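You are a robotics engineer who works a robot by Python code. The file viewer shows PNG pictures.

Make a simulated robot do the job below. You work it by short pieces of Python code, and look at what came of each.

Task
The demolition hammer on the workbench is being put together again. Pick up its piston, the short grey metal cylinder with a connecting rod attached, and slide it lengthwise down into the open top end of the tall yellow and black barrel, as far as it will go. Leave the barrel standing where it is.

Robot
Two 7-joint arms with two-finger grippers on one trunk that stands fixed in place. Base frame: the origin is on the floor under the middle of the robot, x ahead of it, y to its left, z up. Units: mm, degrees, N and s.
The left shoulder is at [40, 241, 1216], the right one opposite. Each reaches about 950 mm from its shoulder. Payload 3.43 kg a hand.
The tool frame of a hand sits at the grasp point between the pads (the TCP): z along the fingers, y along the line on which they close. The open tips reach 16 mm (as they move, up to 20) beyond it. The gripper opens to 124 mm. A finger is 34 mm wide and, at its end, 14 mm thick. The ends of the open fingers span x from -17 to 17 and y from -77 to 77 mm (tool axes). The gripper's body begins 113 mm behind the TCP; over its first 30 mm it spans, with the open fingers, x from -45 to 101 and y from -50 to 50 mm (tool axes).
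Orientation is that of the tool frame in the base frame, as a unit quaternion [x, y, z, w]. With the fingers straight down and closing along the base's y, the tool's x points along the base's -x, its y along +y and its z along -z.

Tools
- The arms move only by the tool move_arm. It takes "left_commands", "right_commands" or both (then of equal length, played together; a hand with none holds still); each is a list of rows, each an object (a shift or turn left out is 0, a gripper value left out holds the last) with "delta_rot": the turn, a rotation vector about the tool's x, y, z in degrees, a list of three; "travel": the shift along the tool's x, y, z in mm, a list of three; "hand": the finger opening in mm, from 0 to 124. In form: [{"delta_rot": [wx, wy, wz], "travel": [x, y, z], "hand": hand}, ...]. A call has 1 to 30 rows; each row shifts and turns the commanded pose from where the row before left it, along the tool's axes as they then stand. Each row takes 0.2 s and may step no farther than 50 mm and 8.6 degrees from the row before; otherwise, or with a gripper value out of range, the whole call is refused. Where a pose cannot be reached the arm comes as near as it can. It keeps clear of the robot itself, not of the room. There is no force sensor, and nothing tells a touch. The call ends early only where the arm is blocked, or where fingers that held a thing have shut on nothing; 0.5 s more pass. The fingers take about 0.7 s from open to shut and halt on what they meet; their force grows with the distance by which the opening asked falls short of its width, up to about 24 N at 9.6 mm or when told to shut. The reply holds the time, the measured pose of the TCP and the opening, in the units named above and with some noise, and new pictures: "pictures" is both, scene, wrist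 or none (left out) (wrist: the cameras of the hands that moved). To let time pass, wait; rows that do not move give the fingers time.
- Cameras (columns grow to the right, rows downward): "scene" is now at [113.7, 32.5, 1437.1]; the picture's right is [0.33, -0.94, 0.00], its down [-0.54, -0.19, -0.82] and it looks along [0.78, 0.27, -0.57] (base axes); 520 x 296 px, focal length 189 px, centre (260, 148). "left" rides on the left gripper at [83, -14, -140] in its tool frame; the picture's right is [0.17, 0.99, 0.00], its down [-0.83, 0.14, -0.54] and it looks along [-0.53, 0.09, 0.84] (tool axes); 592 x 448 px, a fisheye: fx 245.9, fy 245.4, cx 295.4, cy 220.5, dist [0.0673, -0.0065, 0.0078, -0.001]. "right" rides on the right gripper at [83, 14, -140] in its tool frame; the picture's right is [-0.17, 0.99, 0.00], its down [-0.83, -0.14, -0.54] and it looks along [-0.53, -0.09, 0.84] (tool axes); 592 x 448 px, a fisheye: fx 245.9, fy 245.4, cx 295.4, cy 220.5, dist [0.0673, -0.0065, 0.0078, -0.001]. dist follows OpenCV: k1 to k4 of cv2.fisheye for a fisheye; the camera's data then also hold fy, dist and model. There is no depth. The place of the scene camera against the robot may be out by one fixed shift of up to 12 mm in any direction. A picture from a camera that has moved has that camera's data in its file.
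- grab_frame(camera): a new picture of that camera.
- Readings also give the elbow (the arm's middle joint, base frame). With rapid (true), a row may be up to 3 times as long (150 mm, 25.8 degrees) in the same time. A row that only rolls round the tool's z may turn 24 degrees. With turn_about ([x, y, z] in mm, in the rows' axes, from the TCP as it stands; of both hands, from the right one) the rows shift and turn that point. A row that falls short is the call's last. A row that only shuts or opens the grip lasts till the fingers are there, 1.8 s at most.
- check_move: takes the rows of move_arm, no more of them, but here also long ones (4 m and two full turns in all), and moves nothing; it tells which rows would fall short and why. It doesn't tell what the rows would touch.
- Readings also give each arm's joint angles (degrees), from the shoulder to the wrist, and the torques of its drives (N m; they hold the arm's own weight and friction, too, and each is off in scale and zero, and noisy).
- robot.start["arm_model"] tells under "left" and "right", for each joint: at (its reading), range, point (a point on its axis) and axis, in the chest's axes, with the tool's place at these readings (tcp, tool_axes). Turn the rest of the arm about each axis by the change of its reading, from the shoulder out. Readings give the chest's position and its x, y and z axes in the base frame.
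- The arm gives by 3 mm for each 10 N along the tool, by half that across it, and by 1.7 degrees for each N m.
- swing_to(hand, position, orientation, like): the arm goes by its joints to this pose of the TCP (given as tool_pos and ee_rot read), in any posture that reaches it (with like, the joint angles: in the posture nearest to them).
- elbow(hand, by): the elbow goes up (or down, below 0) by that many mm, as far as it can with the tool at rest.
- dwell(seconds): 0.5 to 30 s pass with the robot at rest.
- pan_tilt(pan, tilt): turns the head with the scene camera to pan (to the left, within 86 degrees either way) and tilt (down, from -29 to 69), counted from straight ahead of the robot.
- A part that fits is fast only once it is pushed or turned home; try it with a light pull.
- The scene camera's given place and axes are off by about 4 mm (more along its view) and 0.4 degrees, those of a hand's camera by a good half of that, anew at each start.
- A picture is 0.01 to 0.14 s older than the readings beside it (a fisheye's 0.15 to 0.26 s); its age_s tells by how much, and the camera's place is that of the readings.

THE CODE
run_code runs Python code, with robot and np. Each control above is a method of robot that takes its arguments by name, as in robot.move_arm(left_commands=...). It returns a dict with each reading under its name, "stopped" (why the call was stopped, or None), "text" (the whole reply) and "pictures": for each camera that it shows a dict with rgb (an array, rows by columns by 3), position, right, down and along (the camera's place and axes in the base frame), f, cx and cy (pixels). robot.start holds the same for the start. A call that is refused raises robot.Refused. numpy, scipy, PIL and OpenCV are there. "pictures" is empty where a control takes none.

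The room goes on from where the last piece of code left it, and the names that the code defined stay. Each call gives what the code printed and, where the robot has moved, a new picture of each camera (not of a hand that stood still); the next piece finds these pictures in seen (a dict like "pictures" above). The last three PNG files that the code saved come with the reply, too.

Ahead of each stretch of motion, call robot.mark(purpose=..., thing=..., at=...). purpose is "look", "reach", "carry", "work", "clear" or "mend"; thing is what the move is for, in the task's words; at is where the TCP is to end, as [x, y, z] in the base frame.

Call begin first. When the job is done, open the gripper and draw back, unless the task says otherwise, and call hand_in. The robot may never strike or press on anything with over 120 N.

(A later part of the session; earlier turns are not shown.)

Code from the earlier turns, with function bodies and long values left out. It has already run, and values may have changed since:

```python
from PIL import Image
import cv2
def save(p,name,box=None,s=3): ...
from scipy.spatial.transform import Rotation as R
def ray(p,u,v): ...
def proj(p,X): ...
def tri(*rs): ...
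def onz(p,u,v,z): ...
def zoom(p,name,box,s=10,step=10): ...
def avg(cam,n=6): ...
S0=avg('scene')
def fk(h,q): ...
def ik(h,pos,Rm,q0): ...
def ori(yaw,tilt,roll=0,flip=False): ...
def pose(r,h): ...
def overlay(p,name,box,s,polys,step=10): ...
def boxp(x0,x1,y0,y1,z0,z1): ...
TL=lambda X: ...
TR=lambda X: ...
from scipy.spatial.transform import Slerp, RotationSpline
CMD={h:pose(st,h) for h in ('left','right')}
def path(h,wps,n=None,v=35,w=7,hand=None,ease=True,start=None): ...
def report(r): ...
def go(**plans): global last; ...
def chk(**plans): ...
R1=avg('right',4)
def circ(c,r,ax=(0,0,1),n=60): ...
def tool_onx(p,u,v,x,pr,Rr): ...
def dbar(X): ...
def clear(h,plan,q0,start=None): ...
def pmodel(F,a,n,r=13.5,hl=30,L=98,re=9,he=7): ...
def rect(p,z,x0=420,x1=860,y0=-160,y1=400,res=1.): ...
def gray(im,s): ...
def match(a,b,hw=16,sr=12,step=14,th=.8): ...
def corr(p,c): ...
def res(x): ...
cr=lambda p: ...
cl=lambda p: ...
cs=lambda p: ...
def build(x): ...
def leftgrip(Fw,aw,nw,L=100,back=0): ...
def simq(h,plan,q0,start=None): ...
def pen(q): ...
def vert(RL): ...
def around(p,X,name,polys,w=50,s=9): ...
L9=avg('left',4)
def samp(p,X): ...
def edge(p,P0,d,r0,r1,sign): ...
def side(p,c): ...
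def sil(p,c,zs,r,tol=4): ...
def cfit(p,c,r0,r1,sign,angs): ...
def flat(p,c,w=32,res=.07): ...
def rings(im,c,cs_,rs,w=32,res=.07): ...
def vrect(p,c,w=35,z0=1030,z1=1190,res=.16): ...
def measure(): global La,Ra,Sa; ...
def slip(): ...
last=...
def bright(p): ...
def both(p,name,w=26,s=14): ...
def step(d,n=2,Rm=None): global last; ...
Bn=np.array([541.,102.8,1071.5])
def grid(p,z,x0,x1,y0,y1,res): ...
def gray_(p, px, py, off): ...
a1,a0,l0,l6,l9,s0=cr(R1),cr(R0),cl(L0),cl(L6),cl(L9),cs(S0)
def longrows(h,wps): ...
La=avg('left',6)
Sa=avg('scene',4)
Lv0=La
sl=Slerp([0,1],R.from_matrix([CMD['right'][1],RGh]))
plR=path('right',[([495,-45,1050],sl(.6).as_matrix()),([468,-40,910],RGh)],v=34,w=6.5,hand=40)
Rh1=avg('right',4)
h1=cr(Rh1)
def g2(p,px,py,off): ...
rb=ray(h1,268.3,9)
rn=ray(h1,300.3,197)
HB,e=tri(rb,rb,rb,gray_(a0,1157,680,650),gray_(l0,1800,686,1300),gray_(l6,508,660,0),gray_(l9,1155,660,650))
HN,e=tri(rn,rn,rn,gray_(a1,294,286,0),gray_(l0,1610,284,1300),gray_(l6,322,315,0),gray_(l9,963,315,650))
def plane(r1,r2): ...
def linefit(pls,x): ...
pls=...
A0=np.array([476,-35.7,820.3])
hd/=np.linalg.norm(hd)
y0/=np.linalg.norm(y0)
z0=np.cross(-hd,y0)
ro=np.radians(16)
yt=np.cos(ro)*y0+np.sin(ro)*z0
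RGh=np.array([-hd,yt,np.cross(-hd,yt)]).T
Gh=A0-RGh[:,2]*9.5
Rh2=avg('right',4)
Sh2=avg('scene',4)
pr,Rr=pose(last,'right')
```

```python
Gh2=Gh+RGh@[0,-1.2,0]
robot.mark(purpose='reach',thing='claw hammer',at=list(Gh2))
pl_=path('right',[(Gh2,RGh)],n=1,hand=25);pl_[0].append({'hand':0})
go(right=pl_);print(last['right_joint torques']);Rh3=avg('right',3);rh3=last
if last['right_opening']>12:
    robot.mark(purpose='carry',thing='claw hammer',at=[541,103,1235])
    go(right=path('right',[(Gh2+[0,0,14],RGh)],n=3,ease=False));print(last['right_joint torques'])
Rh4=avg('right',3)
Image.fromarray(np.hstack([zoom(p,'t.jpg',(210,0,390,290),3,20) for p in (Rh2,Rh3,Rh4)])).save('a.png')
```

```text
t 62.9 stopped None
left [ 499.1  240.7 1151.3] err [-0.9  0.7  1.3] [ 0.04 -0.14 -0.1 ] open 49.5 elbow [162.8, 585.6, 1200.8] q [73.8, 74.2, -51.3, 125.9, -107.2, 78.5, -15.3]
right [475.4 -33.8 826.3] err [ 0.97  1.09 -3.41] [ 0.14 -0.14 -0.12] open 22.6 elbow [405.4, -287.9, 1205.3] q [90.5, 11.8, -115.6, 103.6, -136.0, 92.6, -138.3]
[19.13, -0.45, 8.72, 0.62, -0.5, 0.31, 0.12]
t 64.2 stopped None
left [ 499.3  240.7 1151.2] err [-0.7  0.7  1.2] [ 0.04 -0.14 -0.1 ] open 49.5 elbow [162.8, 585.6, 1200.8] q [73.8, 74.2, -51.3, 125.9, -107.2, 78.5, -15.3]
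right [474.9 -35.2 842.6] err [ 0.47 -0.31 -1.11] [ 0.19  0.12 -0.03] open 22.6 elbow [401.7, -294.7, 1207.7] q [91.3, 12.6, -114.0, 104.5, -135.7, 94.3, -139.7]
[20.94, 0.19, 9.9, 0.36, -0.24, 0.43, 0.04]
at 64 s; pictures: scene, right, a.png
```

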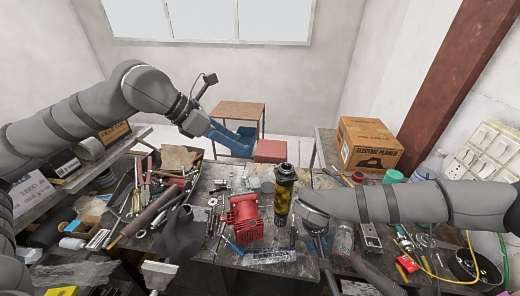

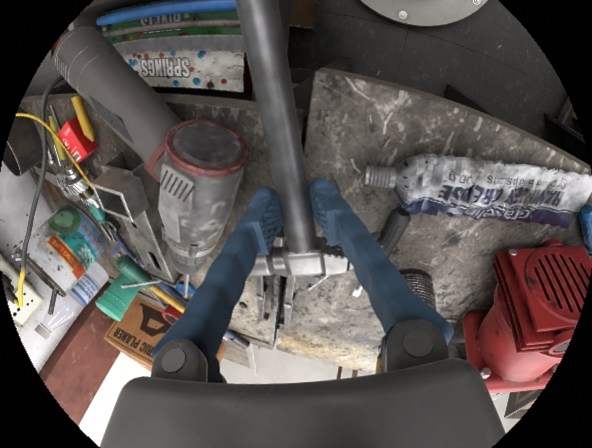

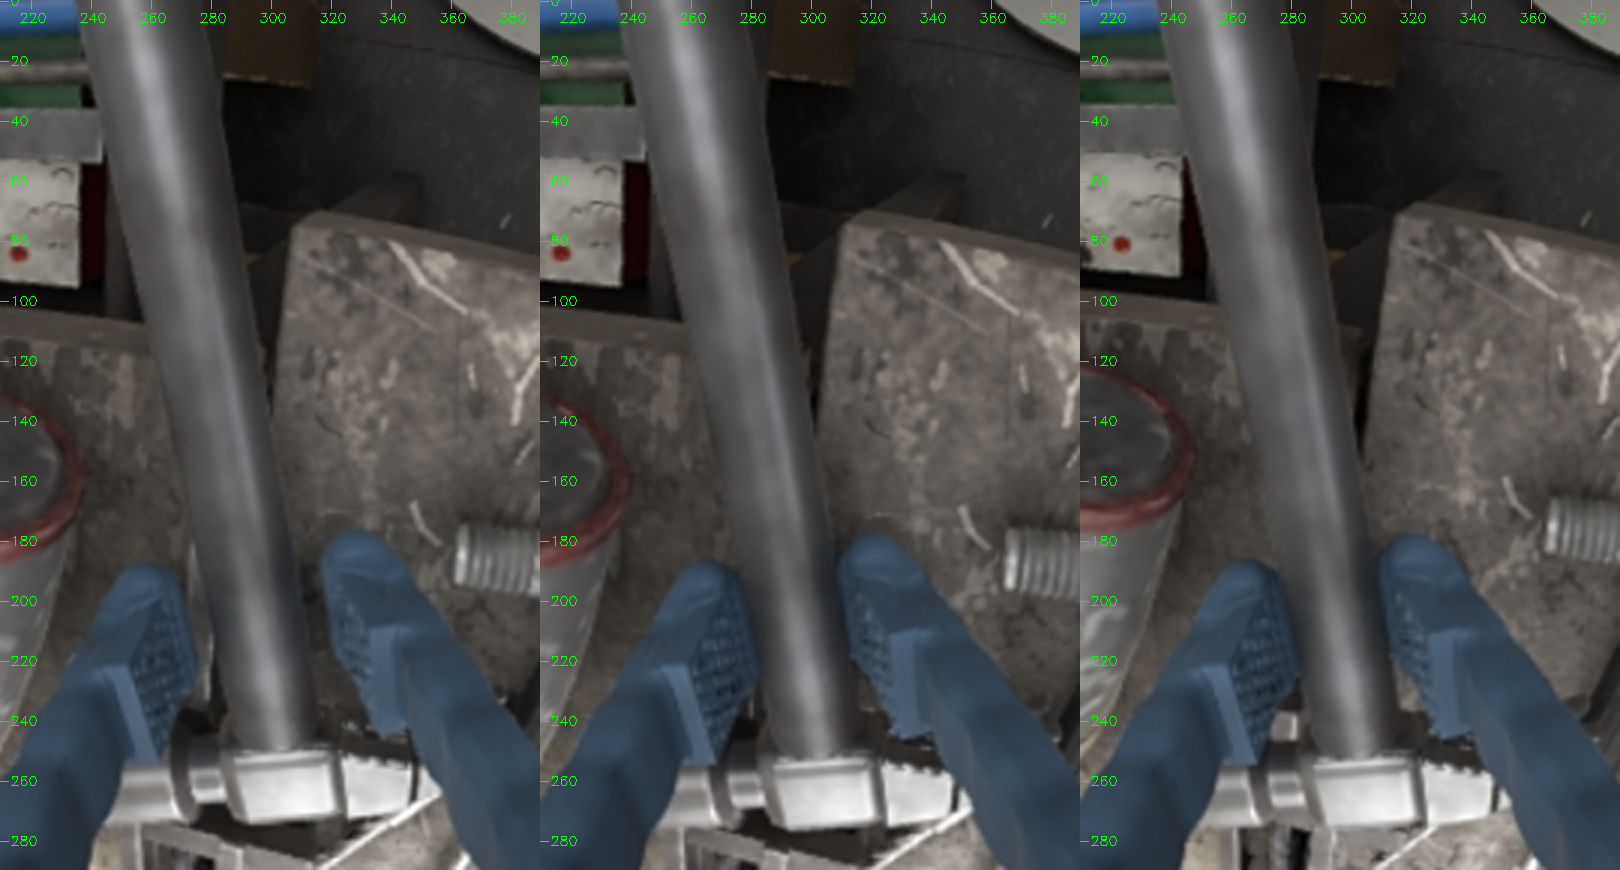

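```python
bt=np.array([146,0,8.])
RP=ori(62,90)
PP0=Bn+[0,0,13]-RP@bt
sl=Slerp([0,1],R.from_matrix([RGh,RP]))
Wh=[([478,-38,930],sl(.04).as_matrix()),([505,-35,1080],sl(.38).as_matrix()),([530,10,1215],sl(.75).as_matrix()),(PP0+[0,-30,14],sl(.93).as_matrix())]
plR=path('right',Wh+[(PP0,RP)],v=32,w=5.5)
print(len(plR[0]))
p,r=CMD['right']
for row in plR[0]:
    p=p+r@row['travel'];r=r@R.from_rotvec(row['delta_rot'],degrees=True).as_matrix()
    pts=np.r_[np.linspace([-40,0,8],bt,12),np.linspace([-42,-55,8],[-35,62,8],8)]@r.T+p
    print(p.round(),(p+r@bt).round(),round(dbar(pts).min()-13))
chk(right=plR)
print(robot.check_move(right_commands=longrows('right',Wh+[(PP0,RP),(PP0-[0,0,50],RP),(PP0-[0,0,100],RP),(PP0-[0,0,138],RP)]))['text'])
```

```text
26
[474. -35. 847.] [ 349. -106.  824.] 50
[475. -35. 856.] [ 349. -107.  832.] 50
[475. -36. 869.] [ 350. -108.  844.] 50
[476. -37. 887.] [ 351. -109.  861.] 50
[477. -38. 909.] [ 353. -110.  881.] 50
[478. -38. 935.] [ 356. -112.  902.] 49
[481. -38. 962.] [ 364. -114.  918.] 48
[486. -38. 988.] [ 374. -115.  933.] 46
[ 491.  -37. 1012.] [ 385. -114.  947.] 42
[ 496.  -37. 1036.] [ 397. -113.  961.] 31
[ 501.  -36. 1060.] [ 409. -110.  974.] 31
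[ 505.  -35. 1082.] [ 421. -107.  987.] 42
[ 510.  -33. 1105.] [ 433. -101. 1001.] 53
[ 514.  -28. 1129.] [ 445.  -92. 1017.] 71
[ 518.  -22. 1152.] [ 457.  -80. 1032.] 92
[ 522.  -14. 1173.] [ 470.  -66. 1047.] 103
[ 525.   -5. 1192.] [ 482.  -50. 1060.] 99
[ 529.    5. 1208.] [ 493.  -33. 1072.] 89
[ 531.   16. 1221.] [ 505.  -14. 1081.] 72
[ 534.   32. 1234.] [ 516.   11. 1090.] 52
[ 536.   49. 1242.] [ 525.   36. 1096.] 30
[ 537.   64. 1244.] [ 531.   57. 1098.] 12
[ 537.   76. 1242.] [ 535.   75. 1096.] 4
[ 537.   86. 1237.] [ 538.   90. 1090.] -2
[ 537.   93. 1232.] [ 540.   99. 1086.] -6
[ 537.   96. 1230.] [ 541.  103. 1085.] -7
every row is in reach
every row is in reach
at 64 s; pictures: scene
```

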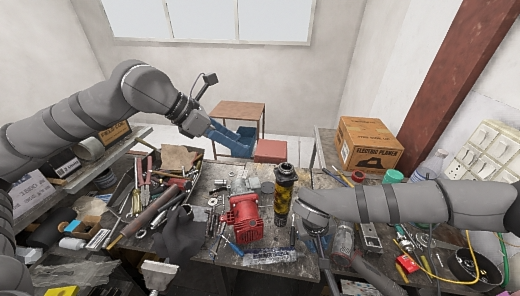

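```python
Wh[1]=([497,-48,1080],Wh[1][1])
robot.mark(purpose='carry',thing='claw hammer',at=list(PP0))
go(right=path('right',Wh+[(PP0,RP)],v=32,w=5.5));print(last['right_joint torques'])
Ra=avg('right',4);La=avg('left',4);Sa=avg('scene',4);Rh5=Ra
Image.fromarray(np.hstack([vrect(p,Bn,w=40,z0=1040,z1=1220,res=.17) for p in (cr(Ra),cl(La),cs(Sa))])).save('b.png')
```

```text
t 70.1 stopped None
left [ 499.3  240.7 1151.2] err [-0.7  0.7  1.2] [ 0.04 -0.14 -0.1 ] open 49.5 elbow [162.8, 585.6, 1200.8] q [73.8, 74.2, -51.3, 125.9, -107.2, 78.5, -15.3]
right [ 538.    97.2 1228.1] err [ 0.76  1.46 -2.4 ] [-0.08  0.14 -0.24] open 22.6 elbow [341.9, -433.0, 1146.3] q [75.0, 36.2, -70.2, 120.8, -156.2, 29.1, -136.4]
[20.27, -0.75, 12.06, 1.49, -0.81, -1.16, -0.05]
at 70 s; pictures: scene, right, b.png
```

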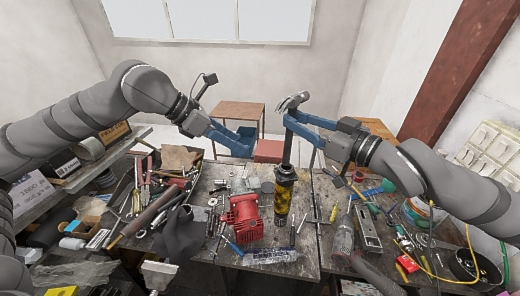

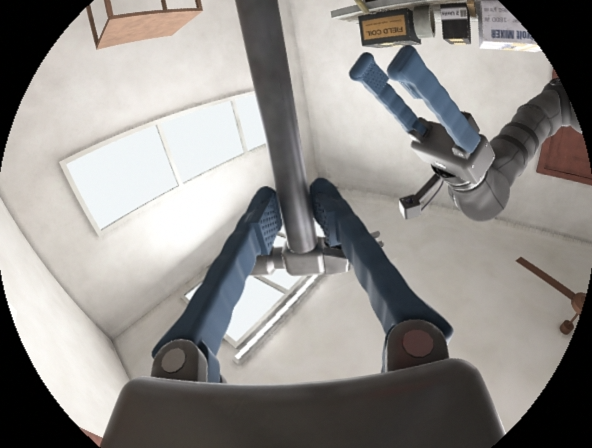

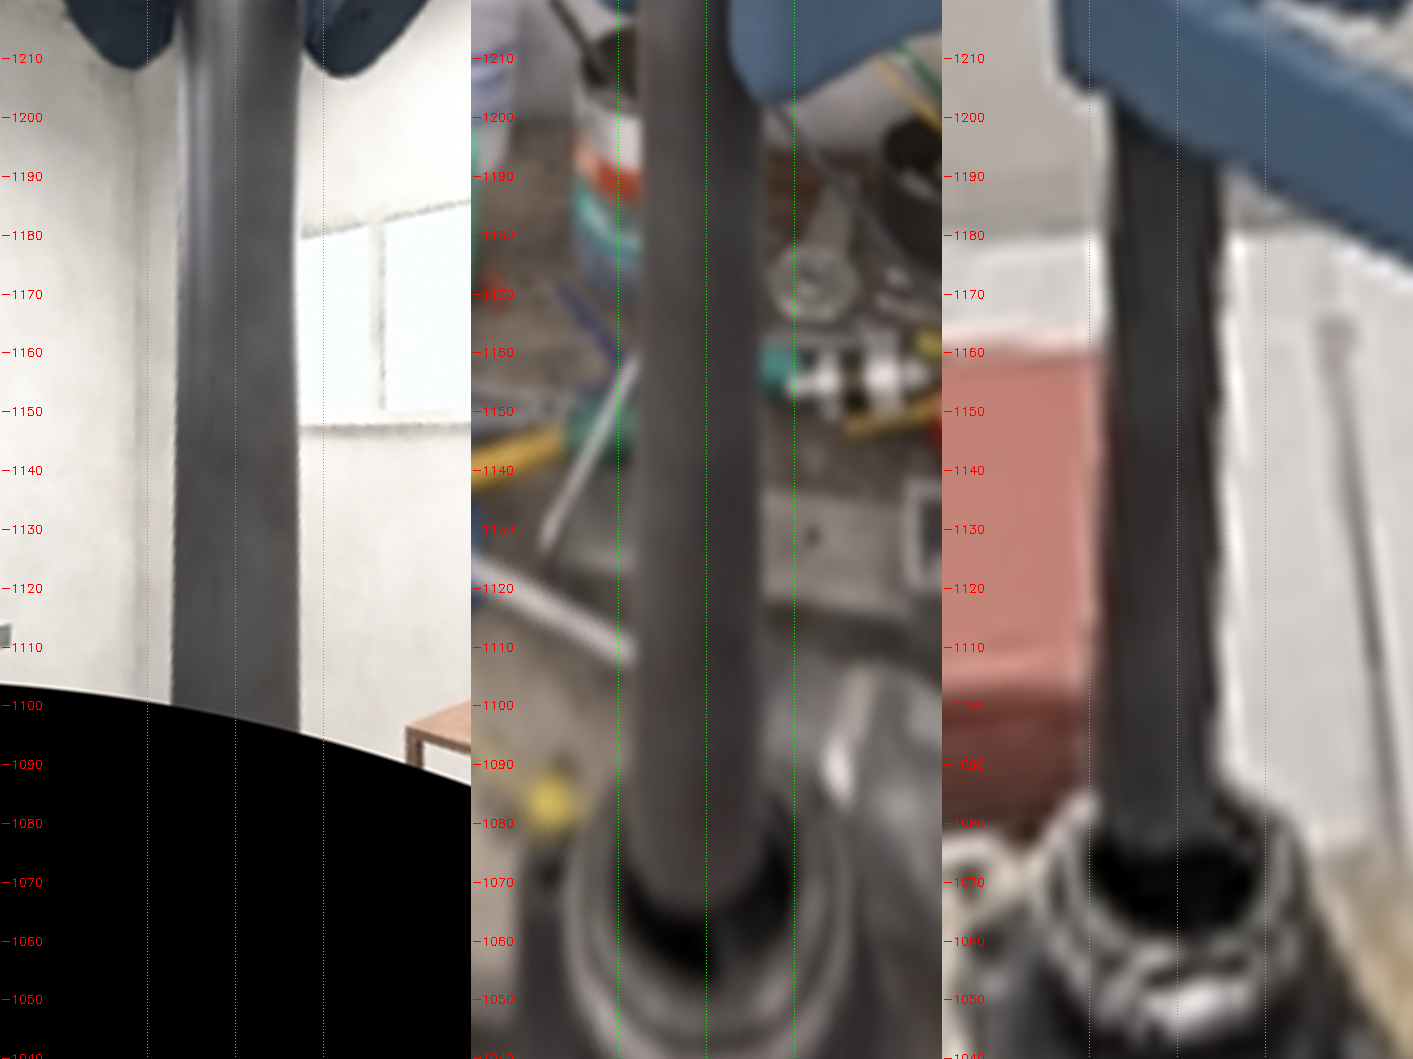

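```python
refB=La['rgb'][148:175,322:372].astype(np.float32).mean(2)
refH=Rh5['rgb'][245:280,275:335].astype(np.float32).mean(2)
def tm(im,ref,y0,x0,m=10):
    g=im[y0-m:y0+ref.shape[0]+m,x0-m:x0+ref.shape[1]+m].astype(np.float32).mean(2)
    c=cv2.matchTemplate(g,ref,cv2.TM_CCOEFF_NORMED);c2=cv2.resize(c,None,fx=5,fy=5,interpolation=cv2.INTER_LANCZOS4)
    i,j=np.unravel_index(c2.argmax(),c2.shape);return np.array([(j-2)/5-m,(i-2)/5-m,c.max()])
def rstep(d,n=2):
    global last
    tgt=CMD['right'][0]+d
    pl_=path('right',[(tgt,CMD['right'][1])],n=n,ease=False);last=robot.move_arm(right_commands=pl_[0]);CMD['right']=pl_[1]
    p,Rm=pose(last,'right')
    b=tm(robot.grab_frame(camera='left')['pictures']['left']['rgb'],refB,148,322);h=tm(robot.grab_frame(camera='right')['pictures']['right']['rgb'],refH,245,275)
    print(last['t'],p,p-tgt,np.degrees(R.from_matrix(Rm@CMD['right'][1].T).as_rotvec()),last['right_joint torques'],'barrel',b,'hammer',h,last['right_opening'],last['stopped'],'SHORT' if 'short' in last['text'] else '')
    return b,h
robot.mark(purpose='work',thing='piston into the barrel, pushed with the hammer handle',at=[537,94,1150])
rstep([-.8,-2.3,-6],1);rstep([0,0,-20],3)
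for i in range(5):
    b,h=rstep([0,0,-8],2)
    if last['stopped'] or last['right_joint torques'][0]<10.8 or np.hypot(*b[:2])>1.2 or np.hypot(*h[:2])>2.5:break
def look3():
    global Ra,La,Sa
    Ra=avg('right',3);La=avg('left',3);Sa=avg('scene',3)
    Image.fromarray(np.hstack([vrect(p,Bn,w=40,z0=1030,z1=1200,res=.17) for p in (cr(Ra),cl(La),cs(Sa))])).save('b.png')
look3()
```

```text
70.7 [ 535.9   94.3 1223.7] [-0.54  0.86 -0.8 ] [-0.15  0.1  -0.17] [19.49, -0.92, 11.62, 1.82, -0.81, -1.18, -0.05] barrel [0. 0. 1.] hammer [0. 0. 1.] 22.6 None 
71.7 [ 537.7   94.3 1201.7] [ 1.26  0.86 -2.8 ] [-0.15  0.1  -0.31] [19.56, -1.31, 12.34, 3.15, -0.64, -1.19, -0.02] barrel [0. 0. 1.] hammer [0.2  0.2  0.98] 22.6 None 
72.4 [ 536.9   93.9 1200.2] [0.46 0.46 3.7 ] [-0.06 -0.22 -0.02] [15.22, 0.11, 8.15, 1.97, -0.07, -0.03, 0.1] barrel [0. 0. 1.] hammer [0.2  0.   0.99] 22.6 None 
73.2 [ 536.6   93.  1193.3] [ 0.16 -0.44  4.8 ] [ 0.14 -0.39 -0.13] [12.41, 1.36, 5.59, 2.54, 0.26, 0.89, -0.02] barrel [-0.4  -0.2   0.99] hammer [0. 0. 1.] 22.6 None 
74.0 [ 535.7   94.1 1184.7] [-0.74  0.66  4.2 ] [ 0.11 -0.5  -0.02] [13.4, 0.92, 4.69, 1.61, 0.47, 0.94, 0.03] barrel [-0.4  -0.2   0.99] hammer [0. 0. 1.] 22.2 None 
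74.9 [ 534.9   94.7 1183. ] [-1.54  1.26 10.5 ] [ 0.61 -1.33 -0.02] [7.64, 2.34, -0.31, 0.64, 1.2, 2.63, 0.1] barrel [-0.4  -0.2   0.99] hammer [0.2  0.   0.96] 22.2 None
at 75 s; pictures: scene, right, b.png
```

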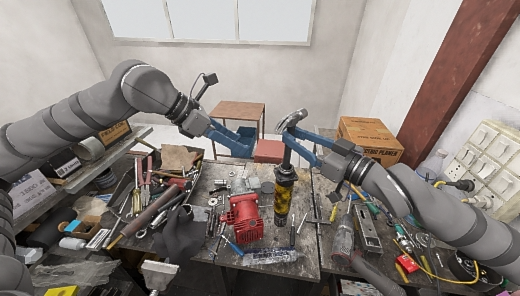

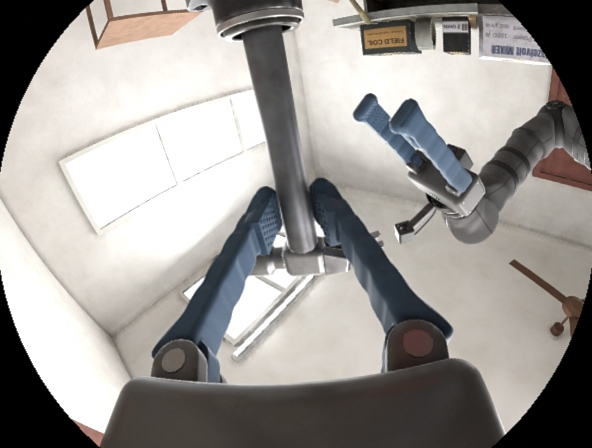

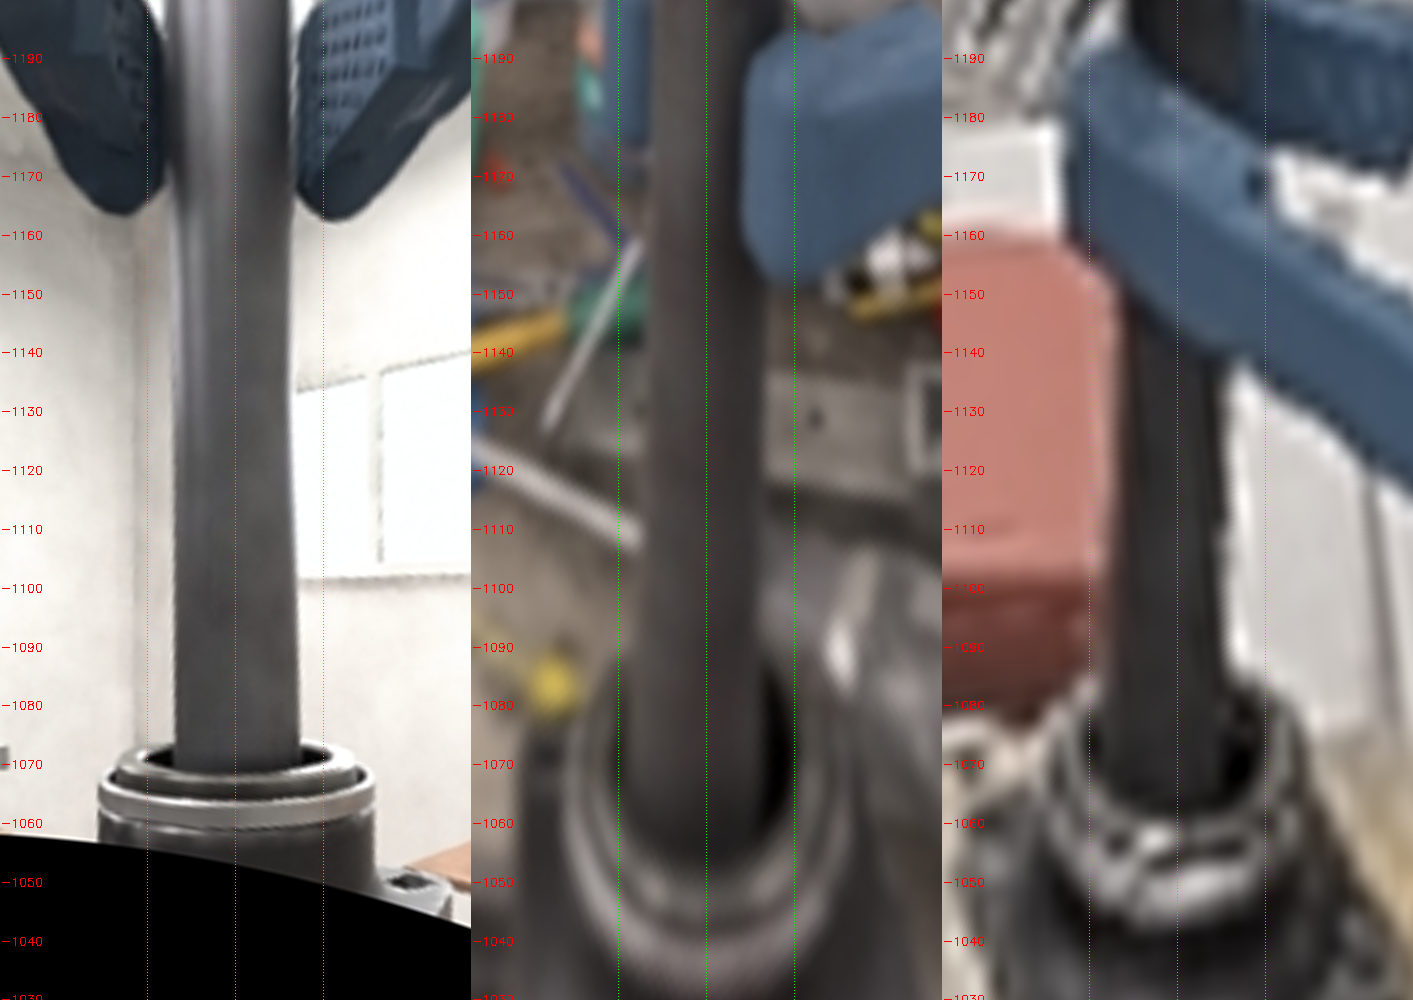

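```python
refR=Ra['rgb'][8:42,215:255].astype(np.float32).mean(2)
rstep([0,0,-4],2)
print('rim shift in the wrist picture',tm(robot.grab_frame(camera='right')['pictures']['right']['rgb'],refR,8,215,8))
```

```text
75.7 [ 536.5   93.6 1182.3] [ 0.06  0.16 13.8 ] [ 1.03 -1.56  0.23] [3.26, 3.81, -3.55, -1.59, 1.72, 3.83, 0.11] barrel [-0.6  -0.2   0.97] hammer [0.2  0.   0.95] 22.2 None 
rim shift in the wrist picture [-0.4   0.6   0.98]
at 76 s; pictures: scene, right
```

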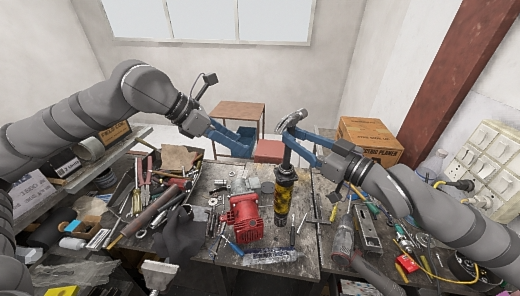

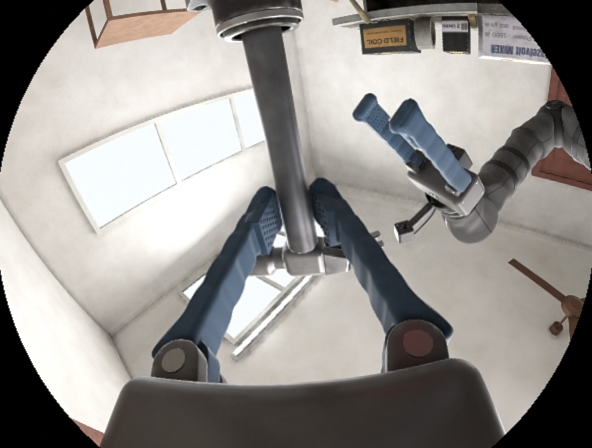

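```python
pc=CMD['right'][0]
robot.mark(purpose='clear',thing='hammer handle out of the barrel',at=[pc[0],pc[1],1240])
p1=path('right',[(pc+[0,0,18],RP)],n=3,ease=False)
p2=path('right',[(np.r_[pc[:2],1240],RP)],n=5,start=p1[1])
go(right=(p1[0]+p2[0],p2[1]));print(last['right_joint torques'])
look3();print(tm(La['rgb'],refB,148,322),tm(Ra['rgb'],refH,245,275))
plR=path('right',Wh[::-1]+[(Gh2+[0,0,14],RGh)],v=32,w=5.5);print(len(plR[0]));chk(right=plR)
```

```text
t 77.8 stopped None
left [ 498.6  238.5 1151.8] err [-1.4 -1.5  1.8] [ 0.04 -0.14 -0.1 ] open 49.5 elbow [162.8, 585.6, 1200.8] q [73.8, 74.2, -51.3, 125.9, -107.2, 78.5, -15.3]
right [ 537.    94.  1238.6] err [ 0.56  0.56 -1.4 ] [ 0.03  0.11 -0.13] open 22.2 elbow [348.6, -432.6, 1137.3] q [73.3, 35.6, -66.6, 120.8, -151.5, 30.9, -142.4]
[20.1, -0.82, 12.72, 1.85, -0.63, -1.34, 0.07]
[0. 0. 1.] [0.4  0.   0.97]
26
every row is in reach
at 78 s; pictures: scene, right, b.png
```

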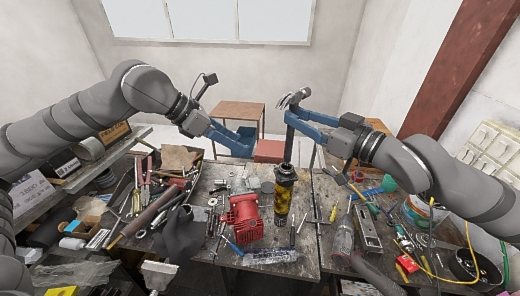

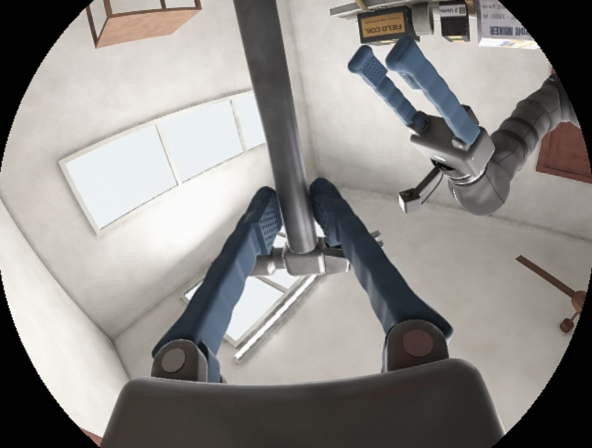

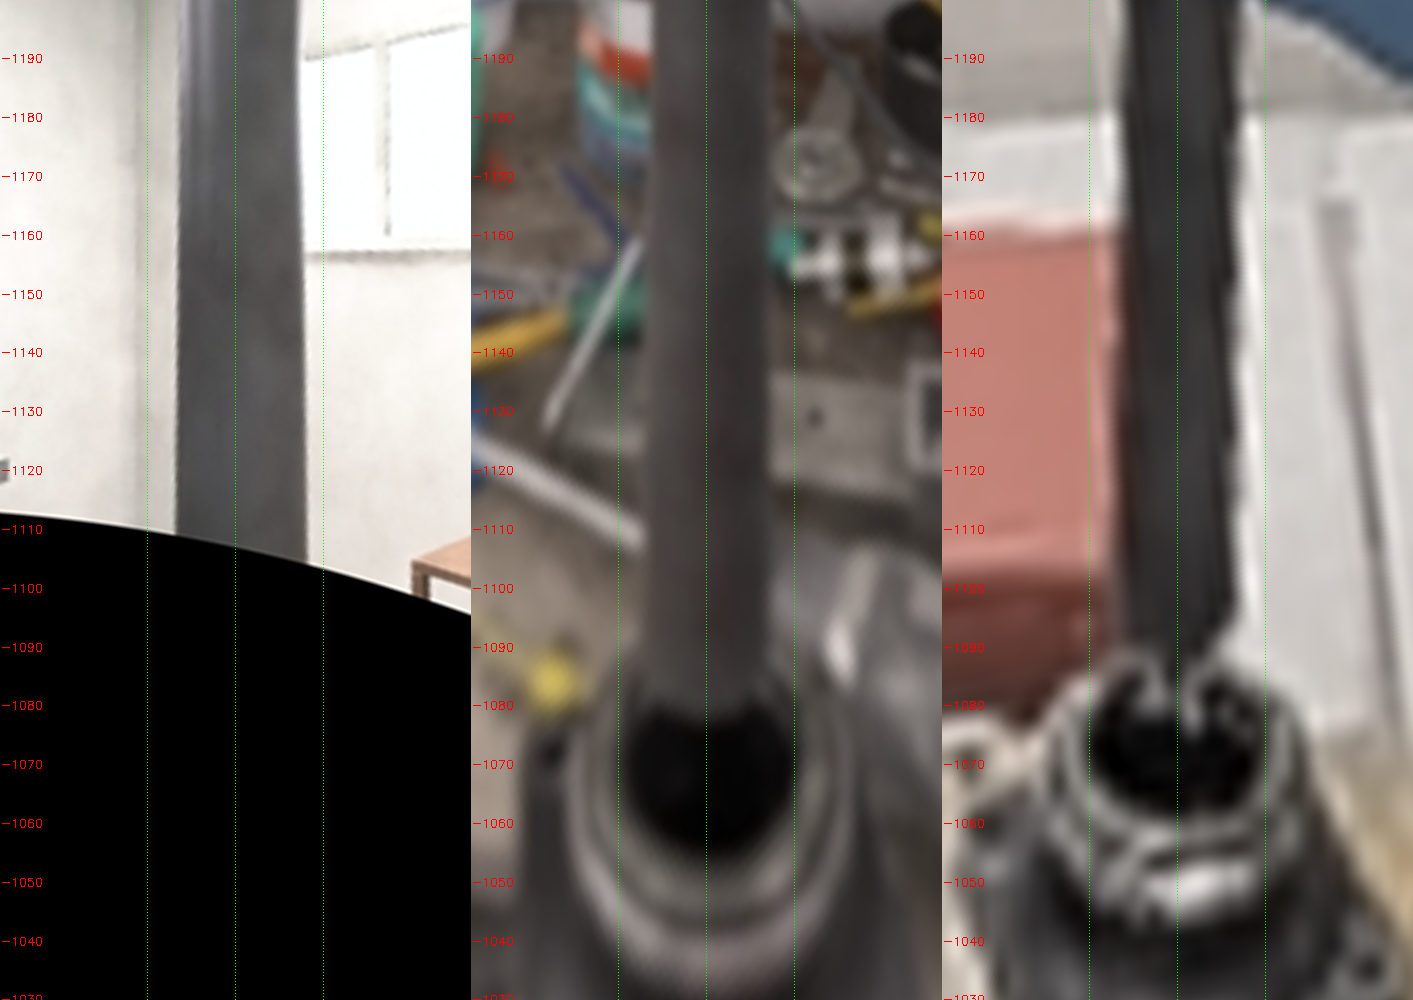

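```python
robot.mark(purpose='carry',thing='claw hammer back to its place',at=list(Gh2))
go(right=plR);print(last['right_joint torques'])
Rh6=avg('right',3)
for nm,(y0,y1,x0,x1) in {'hammer head':(250,278,285,345),'handle':(12,60,232,292),'tube cap':(160,195,360,410),'bench corner':(60,110,310,380),'drill':(115,180,165,245)}.items():
    print(nm,tm(Rh6['rgb'],Rh4['rgb'][y0:y1,x0:x1].astype(np.float32).mean(2),y0,x0))
Image.fromarray(np.hstack([zoom(p,'t.jpg',(210,0,390,290),3,20) for p in (Rh4,Rh6)])).save('a.png')
```

```text
t 83.6 stopped None
left [ 498.6  238.5 1151.8] err [-1.4 -1.5  1.8] [ 0.04 -0.14 -0.1 ] open 49.5 elbow [162.8, 585.6, 1200.8] q [73.8, 74.2, -51.3, 125.9, -107.2, 78.5, -15.3]
right [475.1 -33.8 842.5] err [ 0.67  1.09 -1.21] [0.16 0.16 0.3 ] open 22.2 elbow [402.4, -297.2, 1198.3] q [88.9, 13.6, -111.4, 104.6, -139.0, 97.6, -142.2]
[20.32, -0.51, 10.71, 1.02, -0.25, 0.6, 0.0]
hammer head [0.6  0.   0.98]
handle [-1.4  -1.    0.98]
tube cap [0.8  0.2  0.98]
bench corner [ 1.   -0.6   0.99]
drill [-0.4  -0.6   0.98]
at 84 s; pictures: scene, right, a.png
```

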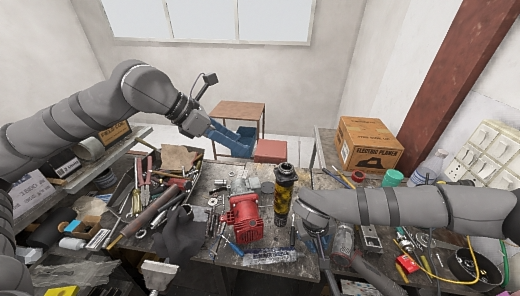

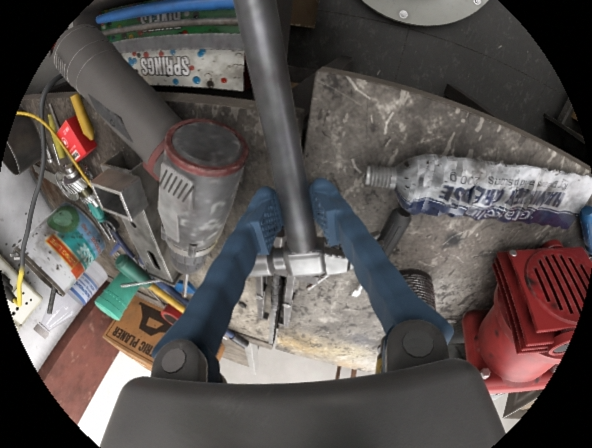

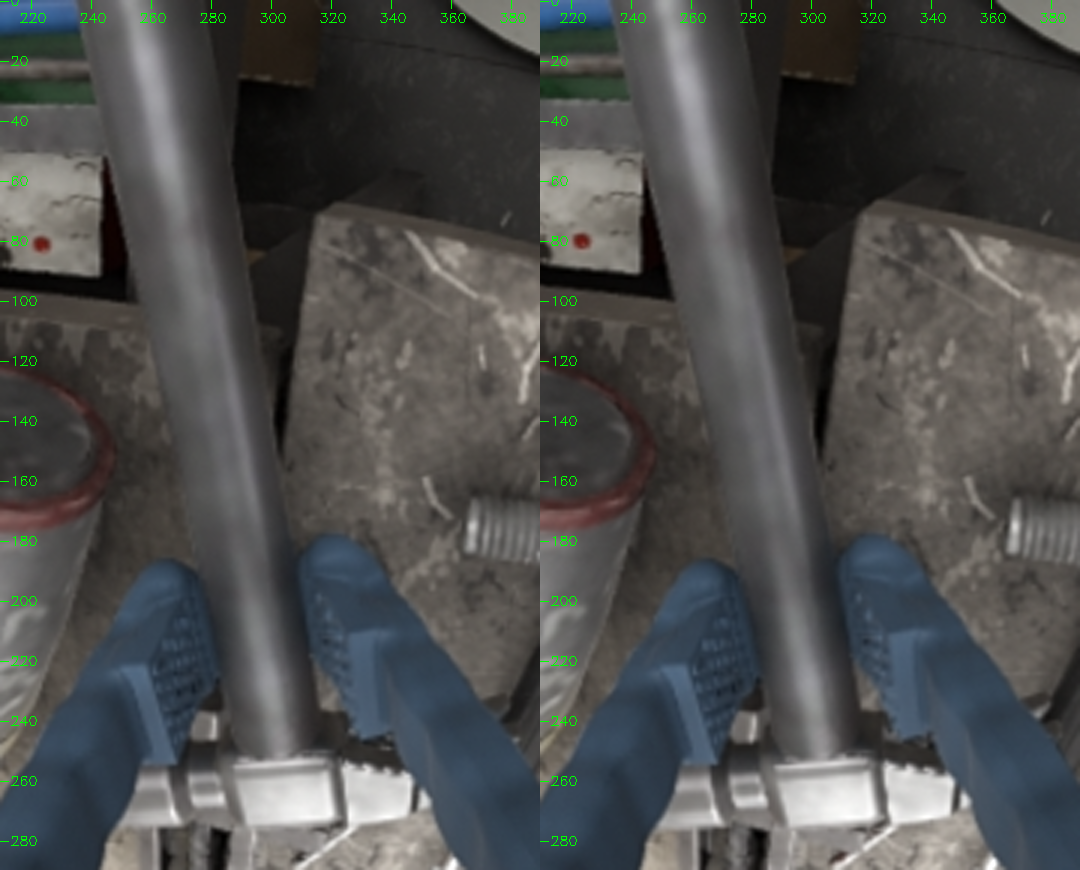

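```python
robot.mark(purpose='carry',thing='claw hammer back to its place',at=list(Gh2))
go(right=path('right',[(Gh2+[0,0,-.8],RGh)],n=4));print(last['right_joint torques'])
robot.mark(purpose='clear',thing='claw hammer',at=[420,-110,1090])
go(right=([{'hand':36}],CMD['right']));print(last['right_joint torques'])
Rh7=avg('right',3)
Image.fromarray(np.hstack([zoom(p,'t.jpg',(210,0,390,290),3,20) for p in (Rh2,Rh7)])).save('a.png')
```

```text
t 84.7 stopped None
left [ 498.5  238.5 1151.8] err [-1.5 -1.5  1.8] [ 0.04 -0.14 -0.1 ] open 49.5 elbow [162.8, 585.6, 1200.8] q [73.8, 74.2, -51.3, 125.9, -107.2, 78.5, -15.3]
right [474.9 -33.7 828. ] err [ 0.47  1.19 -0.91] [0.06 0.12 0.18] open 22.2 elbow [401.7, -294.1, 1187.2] q [87.6, 13.1, -112.2, 103.5, -139.7, 96.6, -141.6]
[20.45, -1.29, 9.7, 1.31, -0.31, 0.58, -0.04]
t 85.5 stopped None
left [ 498.4  238.5 1151.8] err [-1.6 -1.5  1.8] [ 0.04 -0.14 -0.1 ] open 49.5 elbow [162.8, 585.6, 1200.8] q [73.8, 74.2, -51.3, 125.9, -107.2, 78.5, -15.3]
right [474.9 -33.1 828.4] err [ 0.47  1.79 -0.51] [0.19 0.04 0.21] open 36.3 elbow [402.6, -297.2, 1188.1] q [87.6, 13.1, -112.3, 103.4, -139.8, 96.5, -141.5]
[18.68, -0.46, 8.56, 1.59, -0.17, 0.44, 0.12]
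at 86 s; pictures: scene, right, a.png
```

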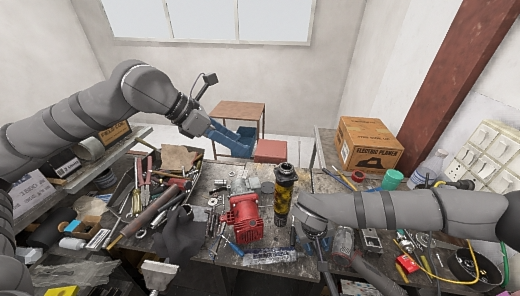

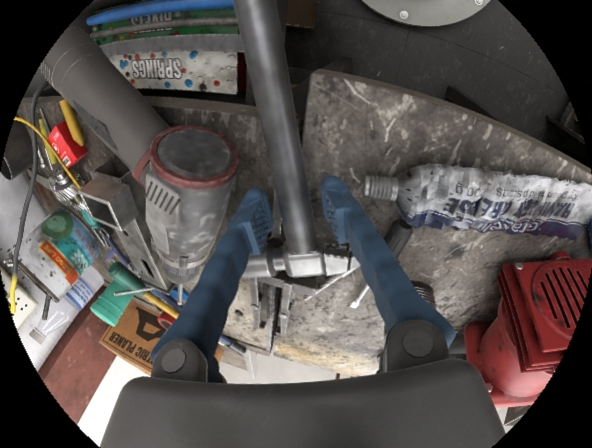

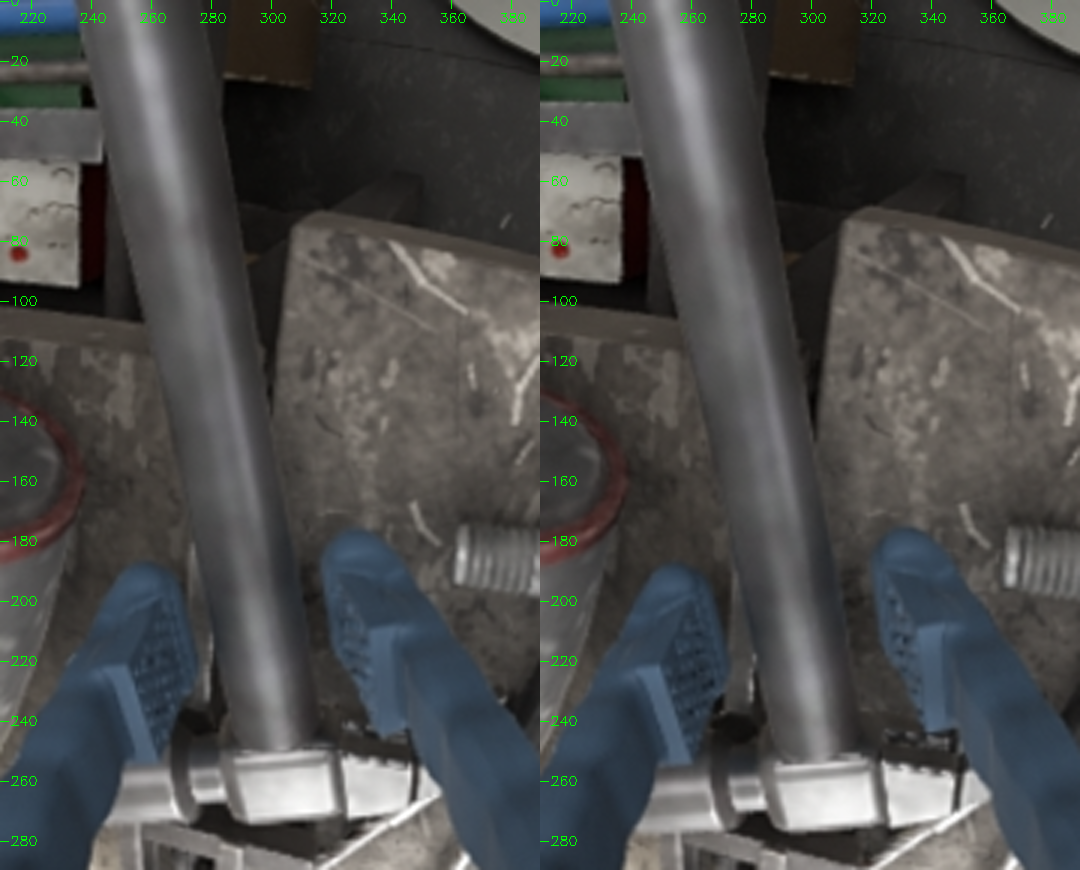

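```python
robot.mark(purpose='clear',thing='hands clear of barrel and hammer',at=[420,-130,1080])
plR=path('right',[(Gh2-RGh[:,2]*60,RGh),([420,-130,1080],ori(18,3))],v=34,w=6)
for i,r_ in enumerate(plR[0]): r_['hand']=36 if i<5 else 124
plL=([{'hand':124} for r_ in plR[0]],CMD['left'])
go(left=plL,right=plR)
Se=avg('scene',6);Le=avg('left',6)
Image.fromarray(np.vstack([zoom(p,'t.jpg',(140,140,440,296),4,50) for p in (S0,Se)])).save('a.png')
Image.fromarray(np.hstack([zoom(bright(p),'t.jpg',(320,105,390,180),8) for p in (Lv0,Le)])).save('b.png')
for nm,(y0,y1,x0,x1) in {'barrel top':(172,196,272,296),'barrel foot':(205,229,271,290),'hammer':(225,285,294,335),'motor':(195,245,228,265)}.items():
    print(nm,tm(Se['rgb'],S0['rgb'][y0:y1,x0:x1].astype(np.float32).mean(2),y0,x0,6))
```

```text
t 88.4 stopped None
left [ 498.5  238.6 1151.8] err [-1.5 -1.4  1.8] [ 0.08 -0.04 -0.12] open 123.9 elbow [162.8, 585.6, 1200.8] q [73.8, 74.2, -51.3, 125.9, -107.2, 78.5, -15.4]
right [ 420.4 -129.3 1079.6] err [ 0.4  0.7 -0.4] [ 0.12 -0.12  0.3 ] open 123.1 elbow [323.4, -456.8, 1301.1] q [107.2, 40.8, -90.9, 121.4, -111.9, 110.3, -153.3]
barrel top [0.   0.   0.99]
barrel foot [0.   0.   0.99]
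hammer [ 0.2  -0.2   0.94]
motor [0.   0.   0.99]
at 88 s; pictures: scene, right, left, a.png, b.png
```

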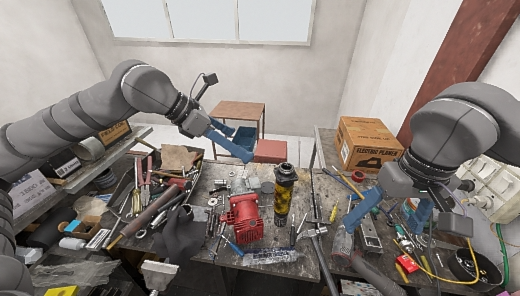

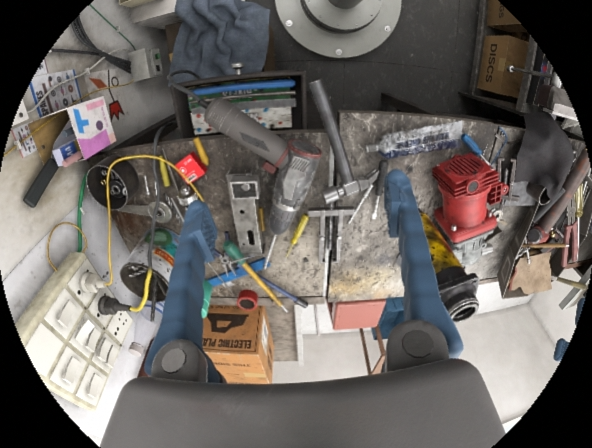

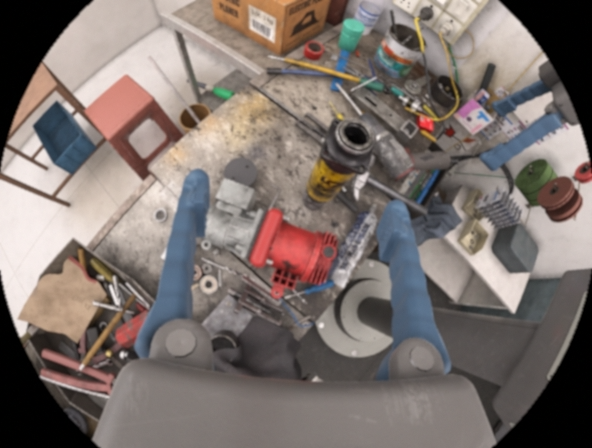

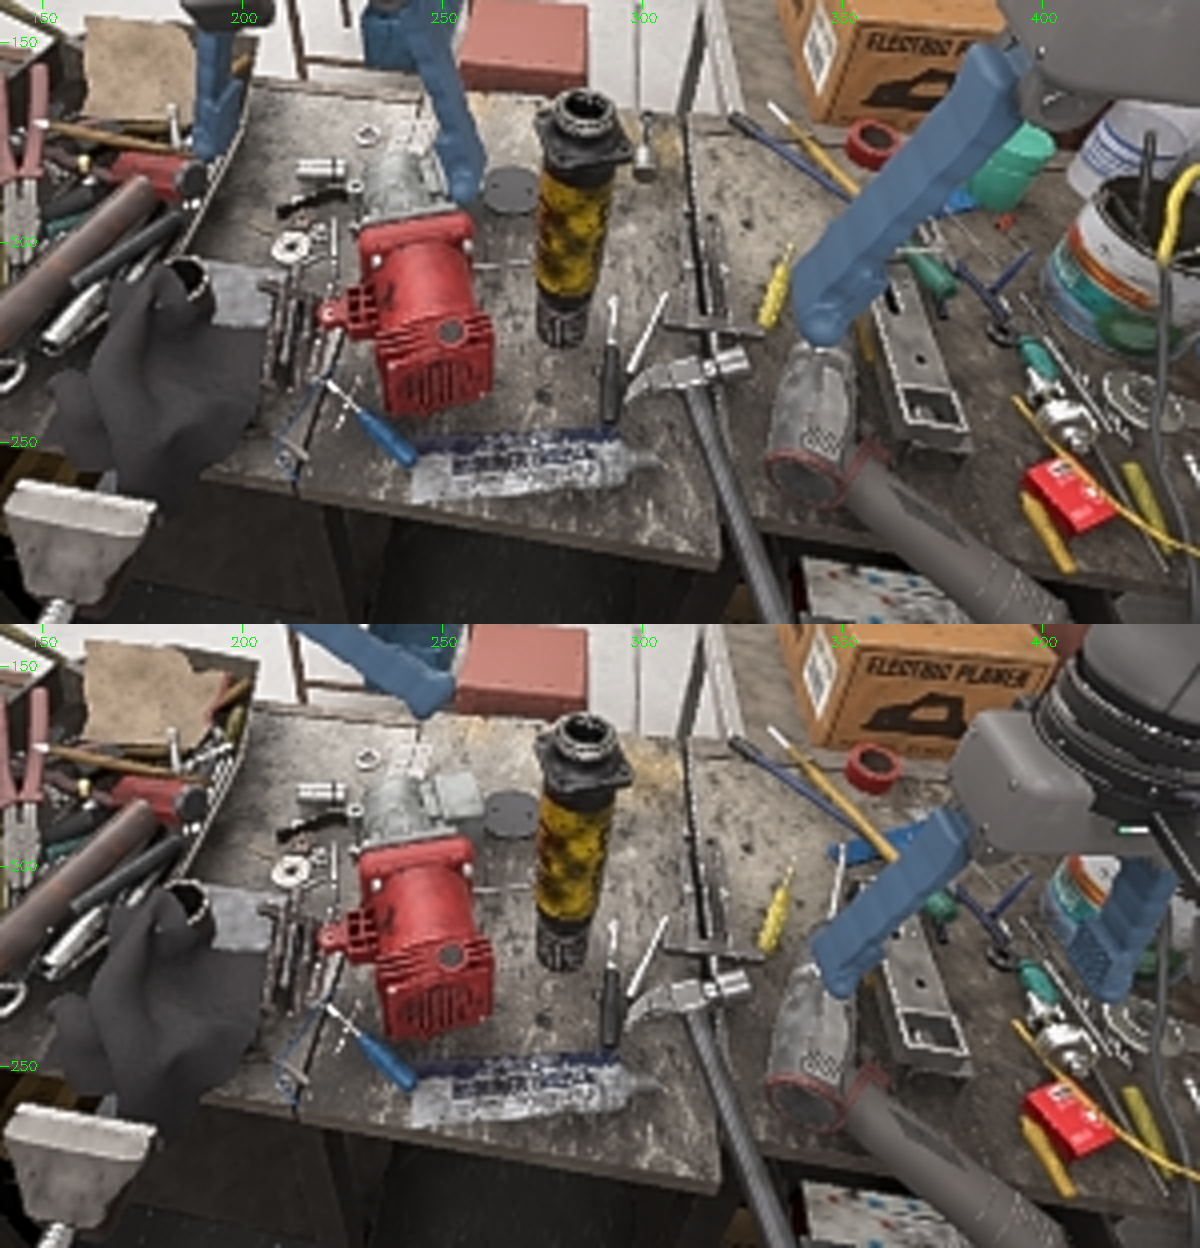

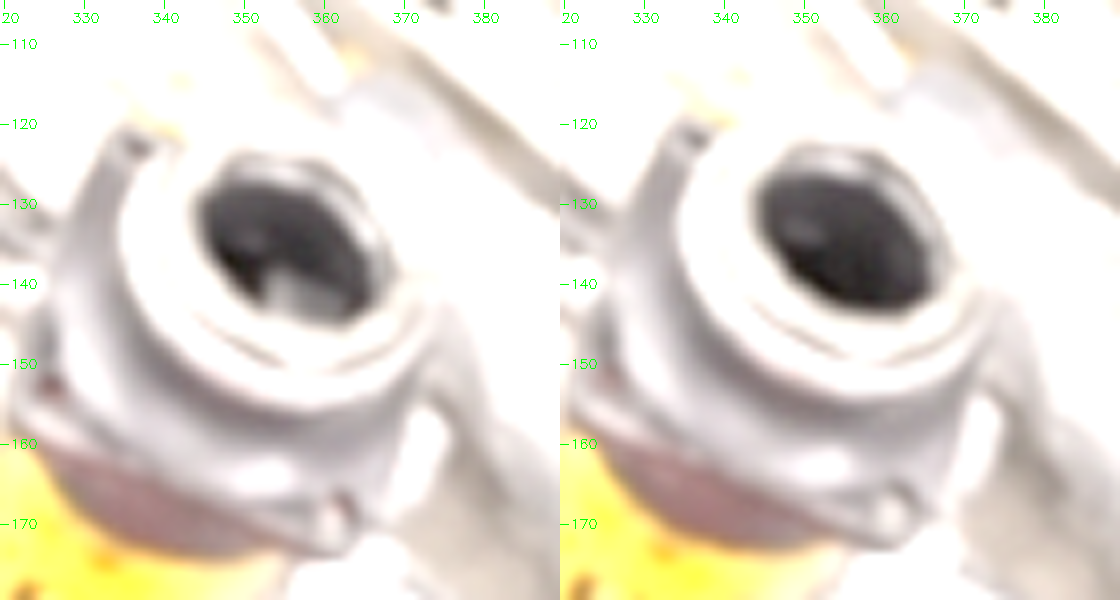

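Request:
hand_in()

```text
Handed in.
```

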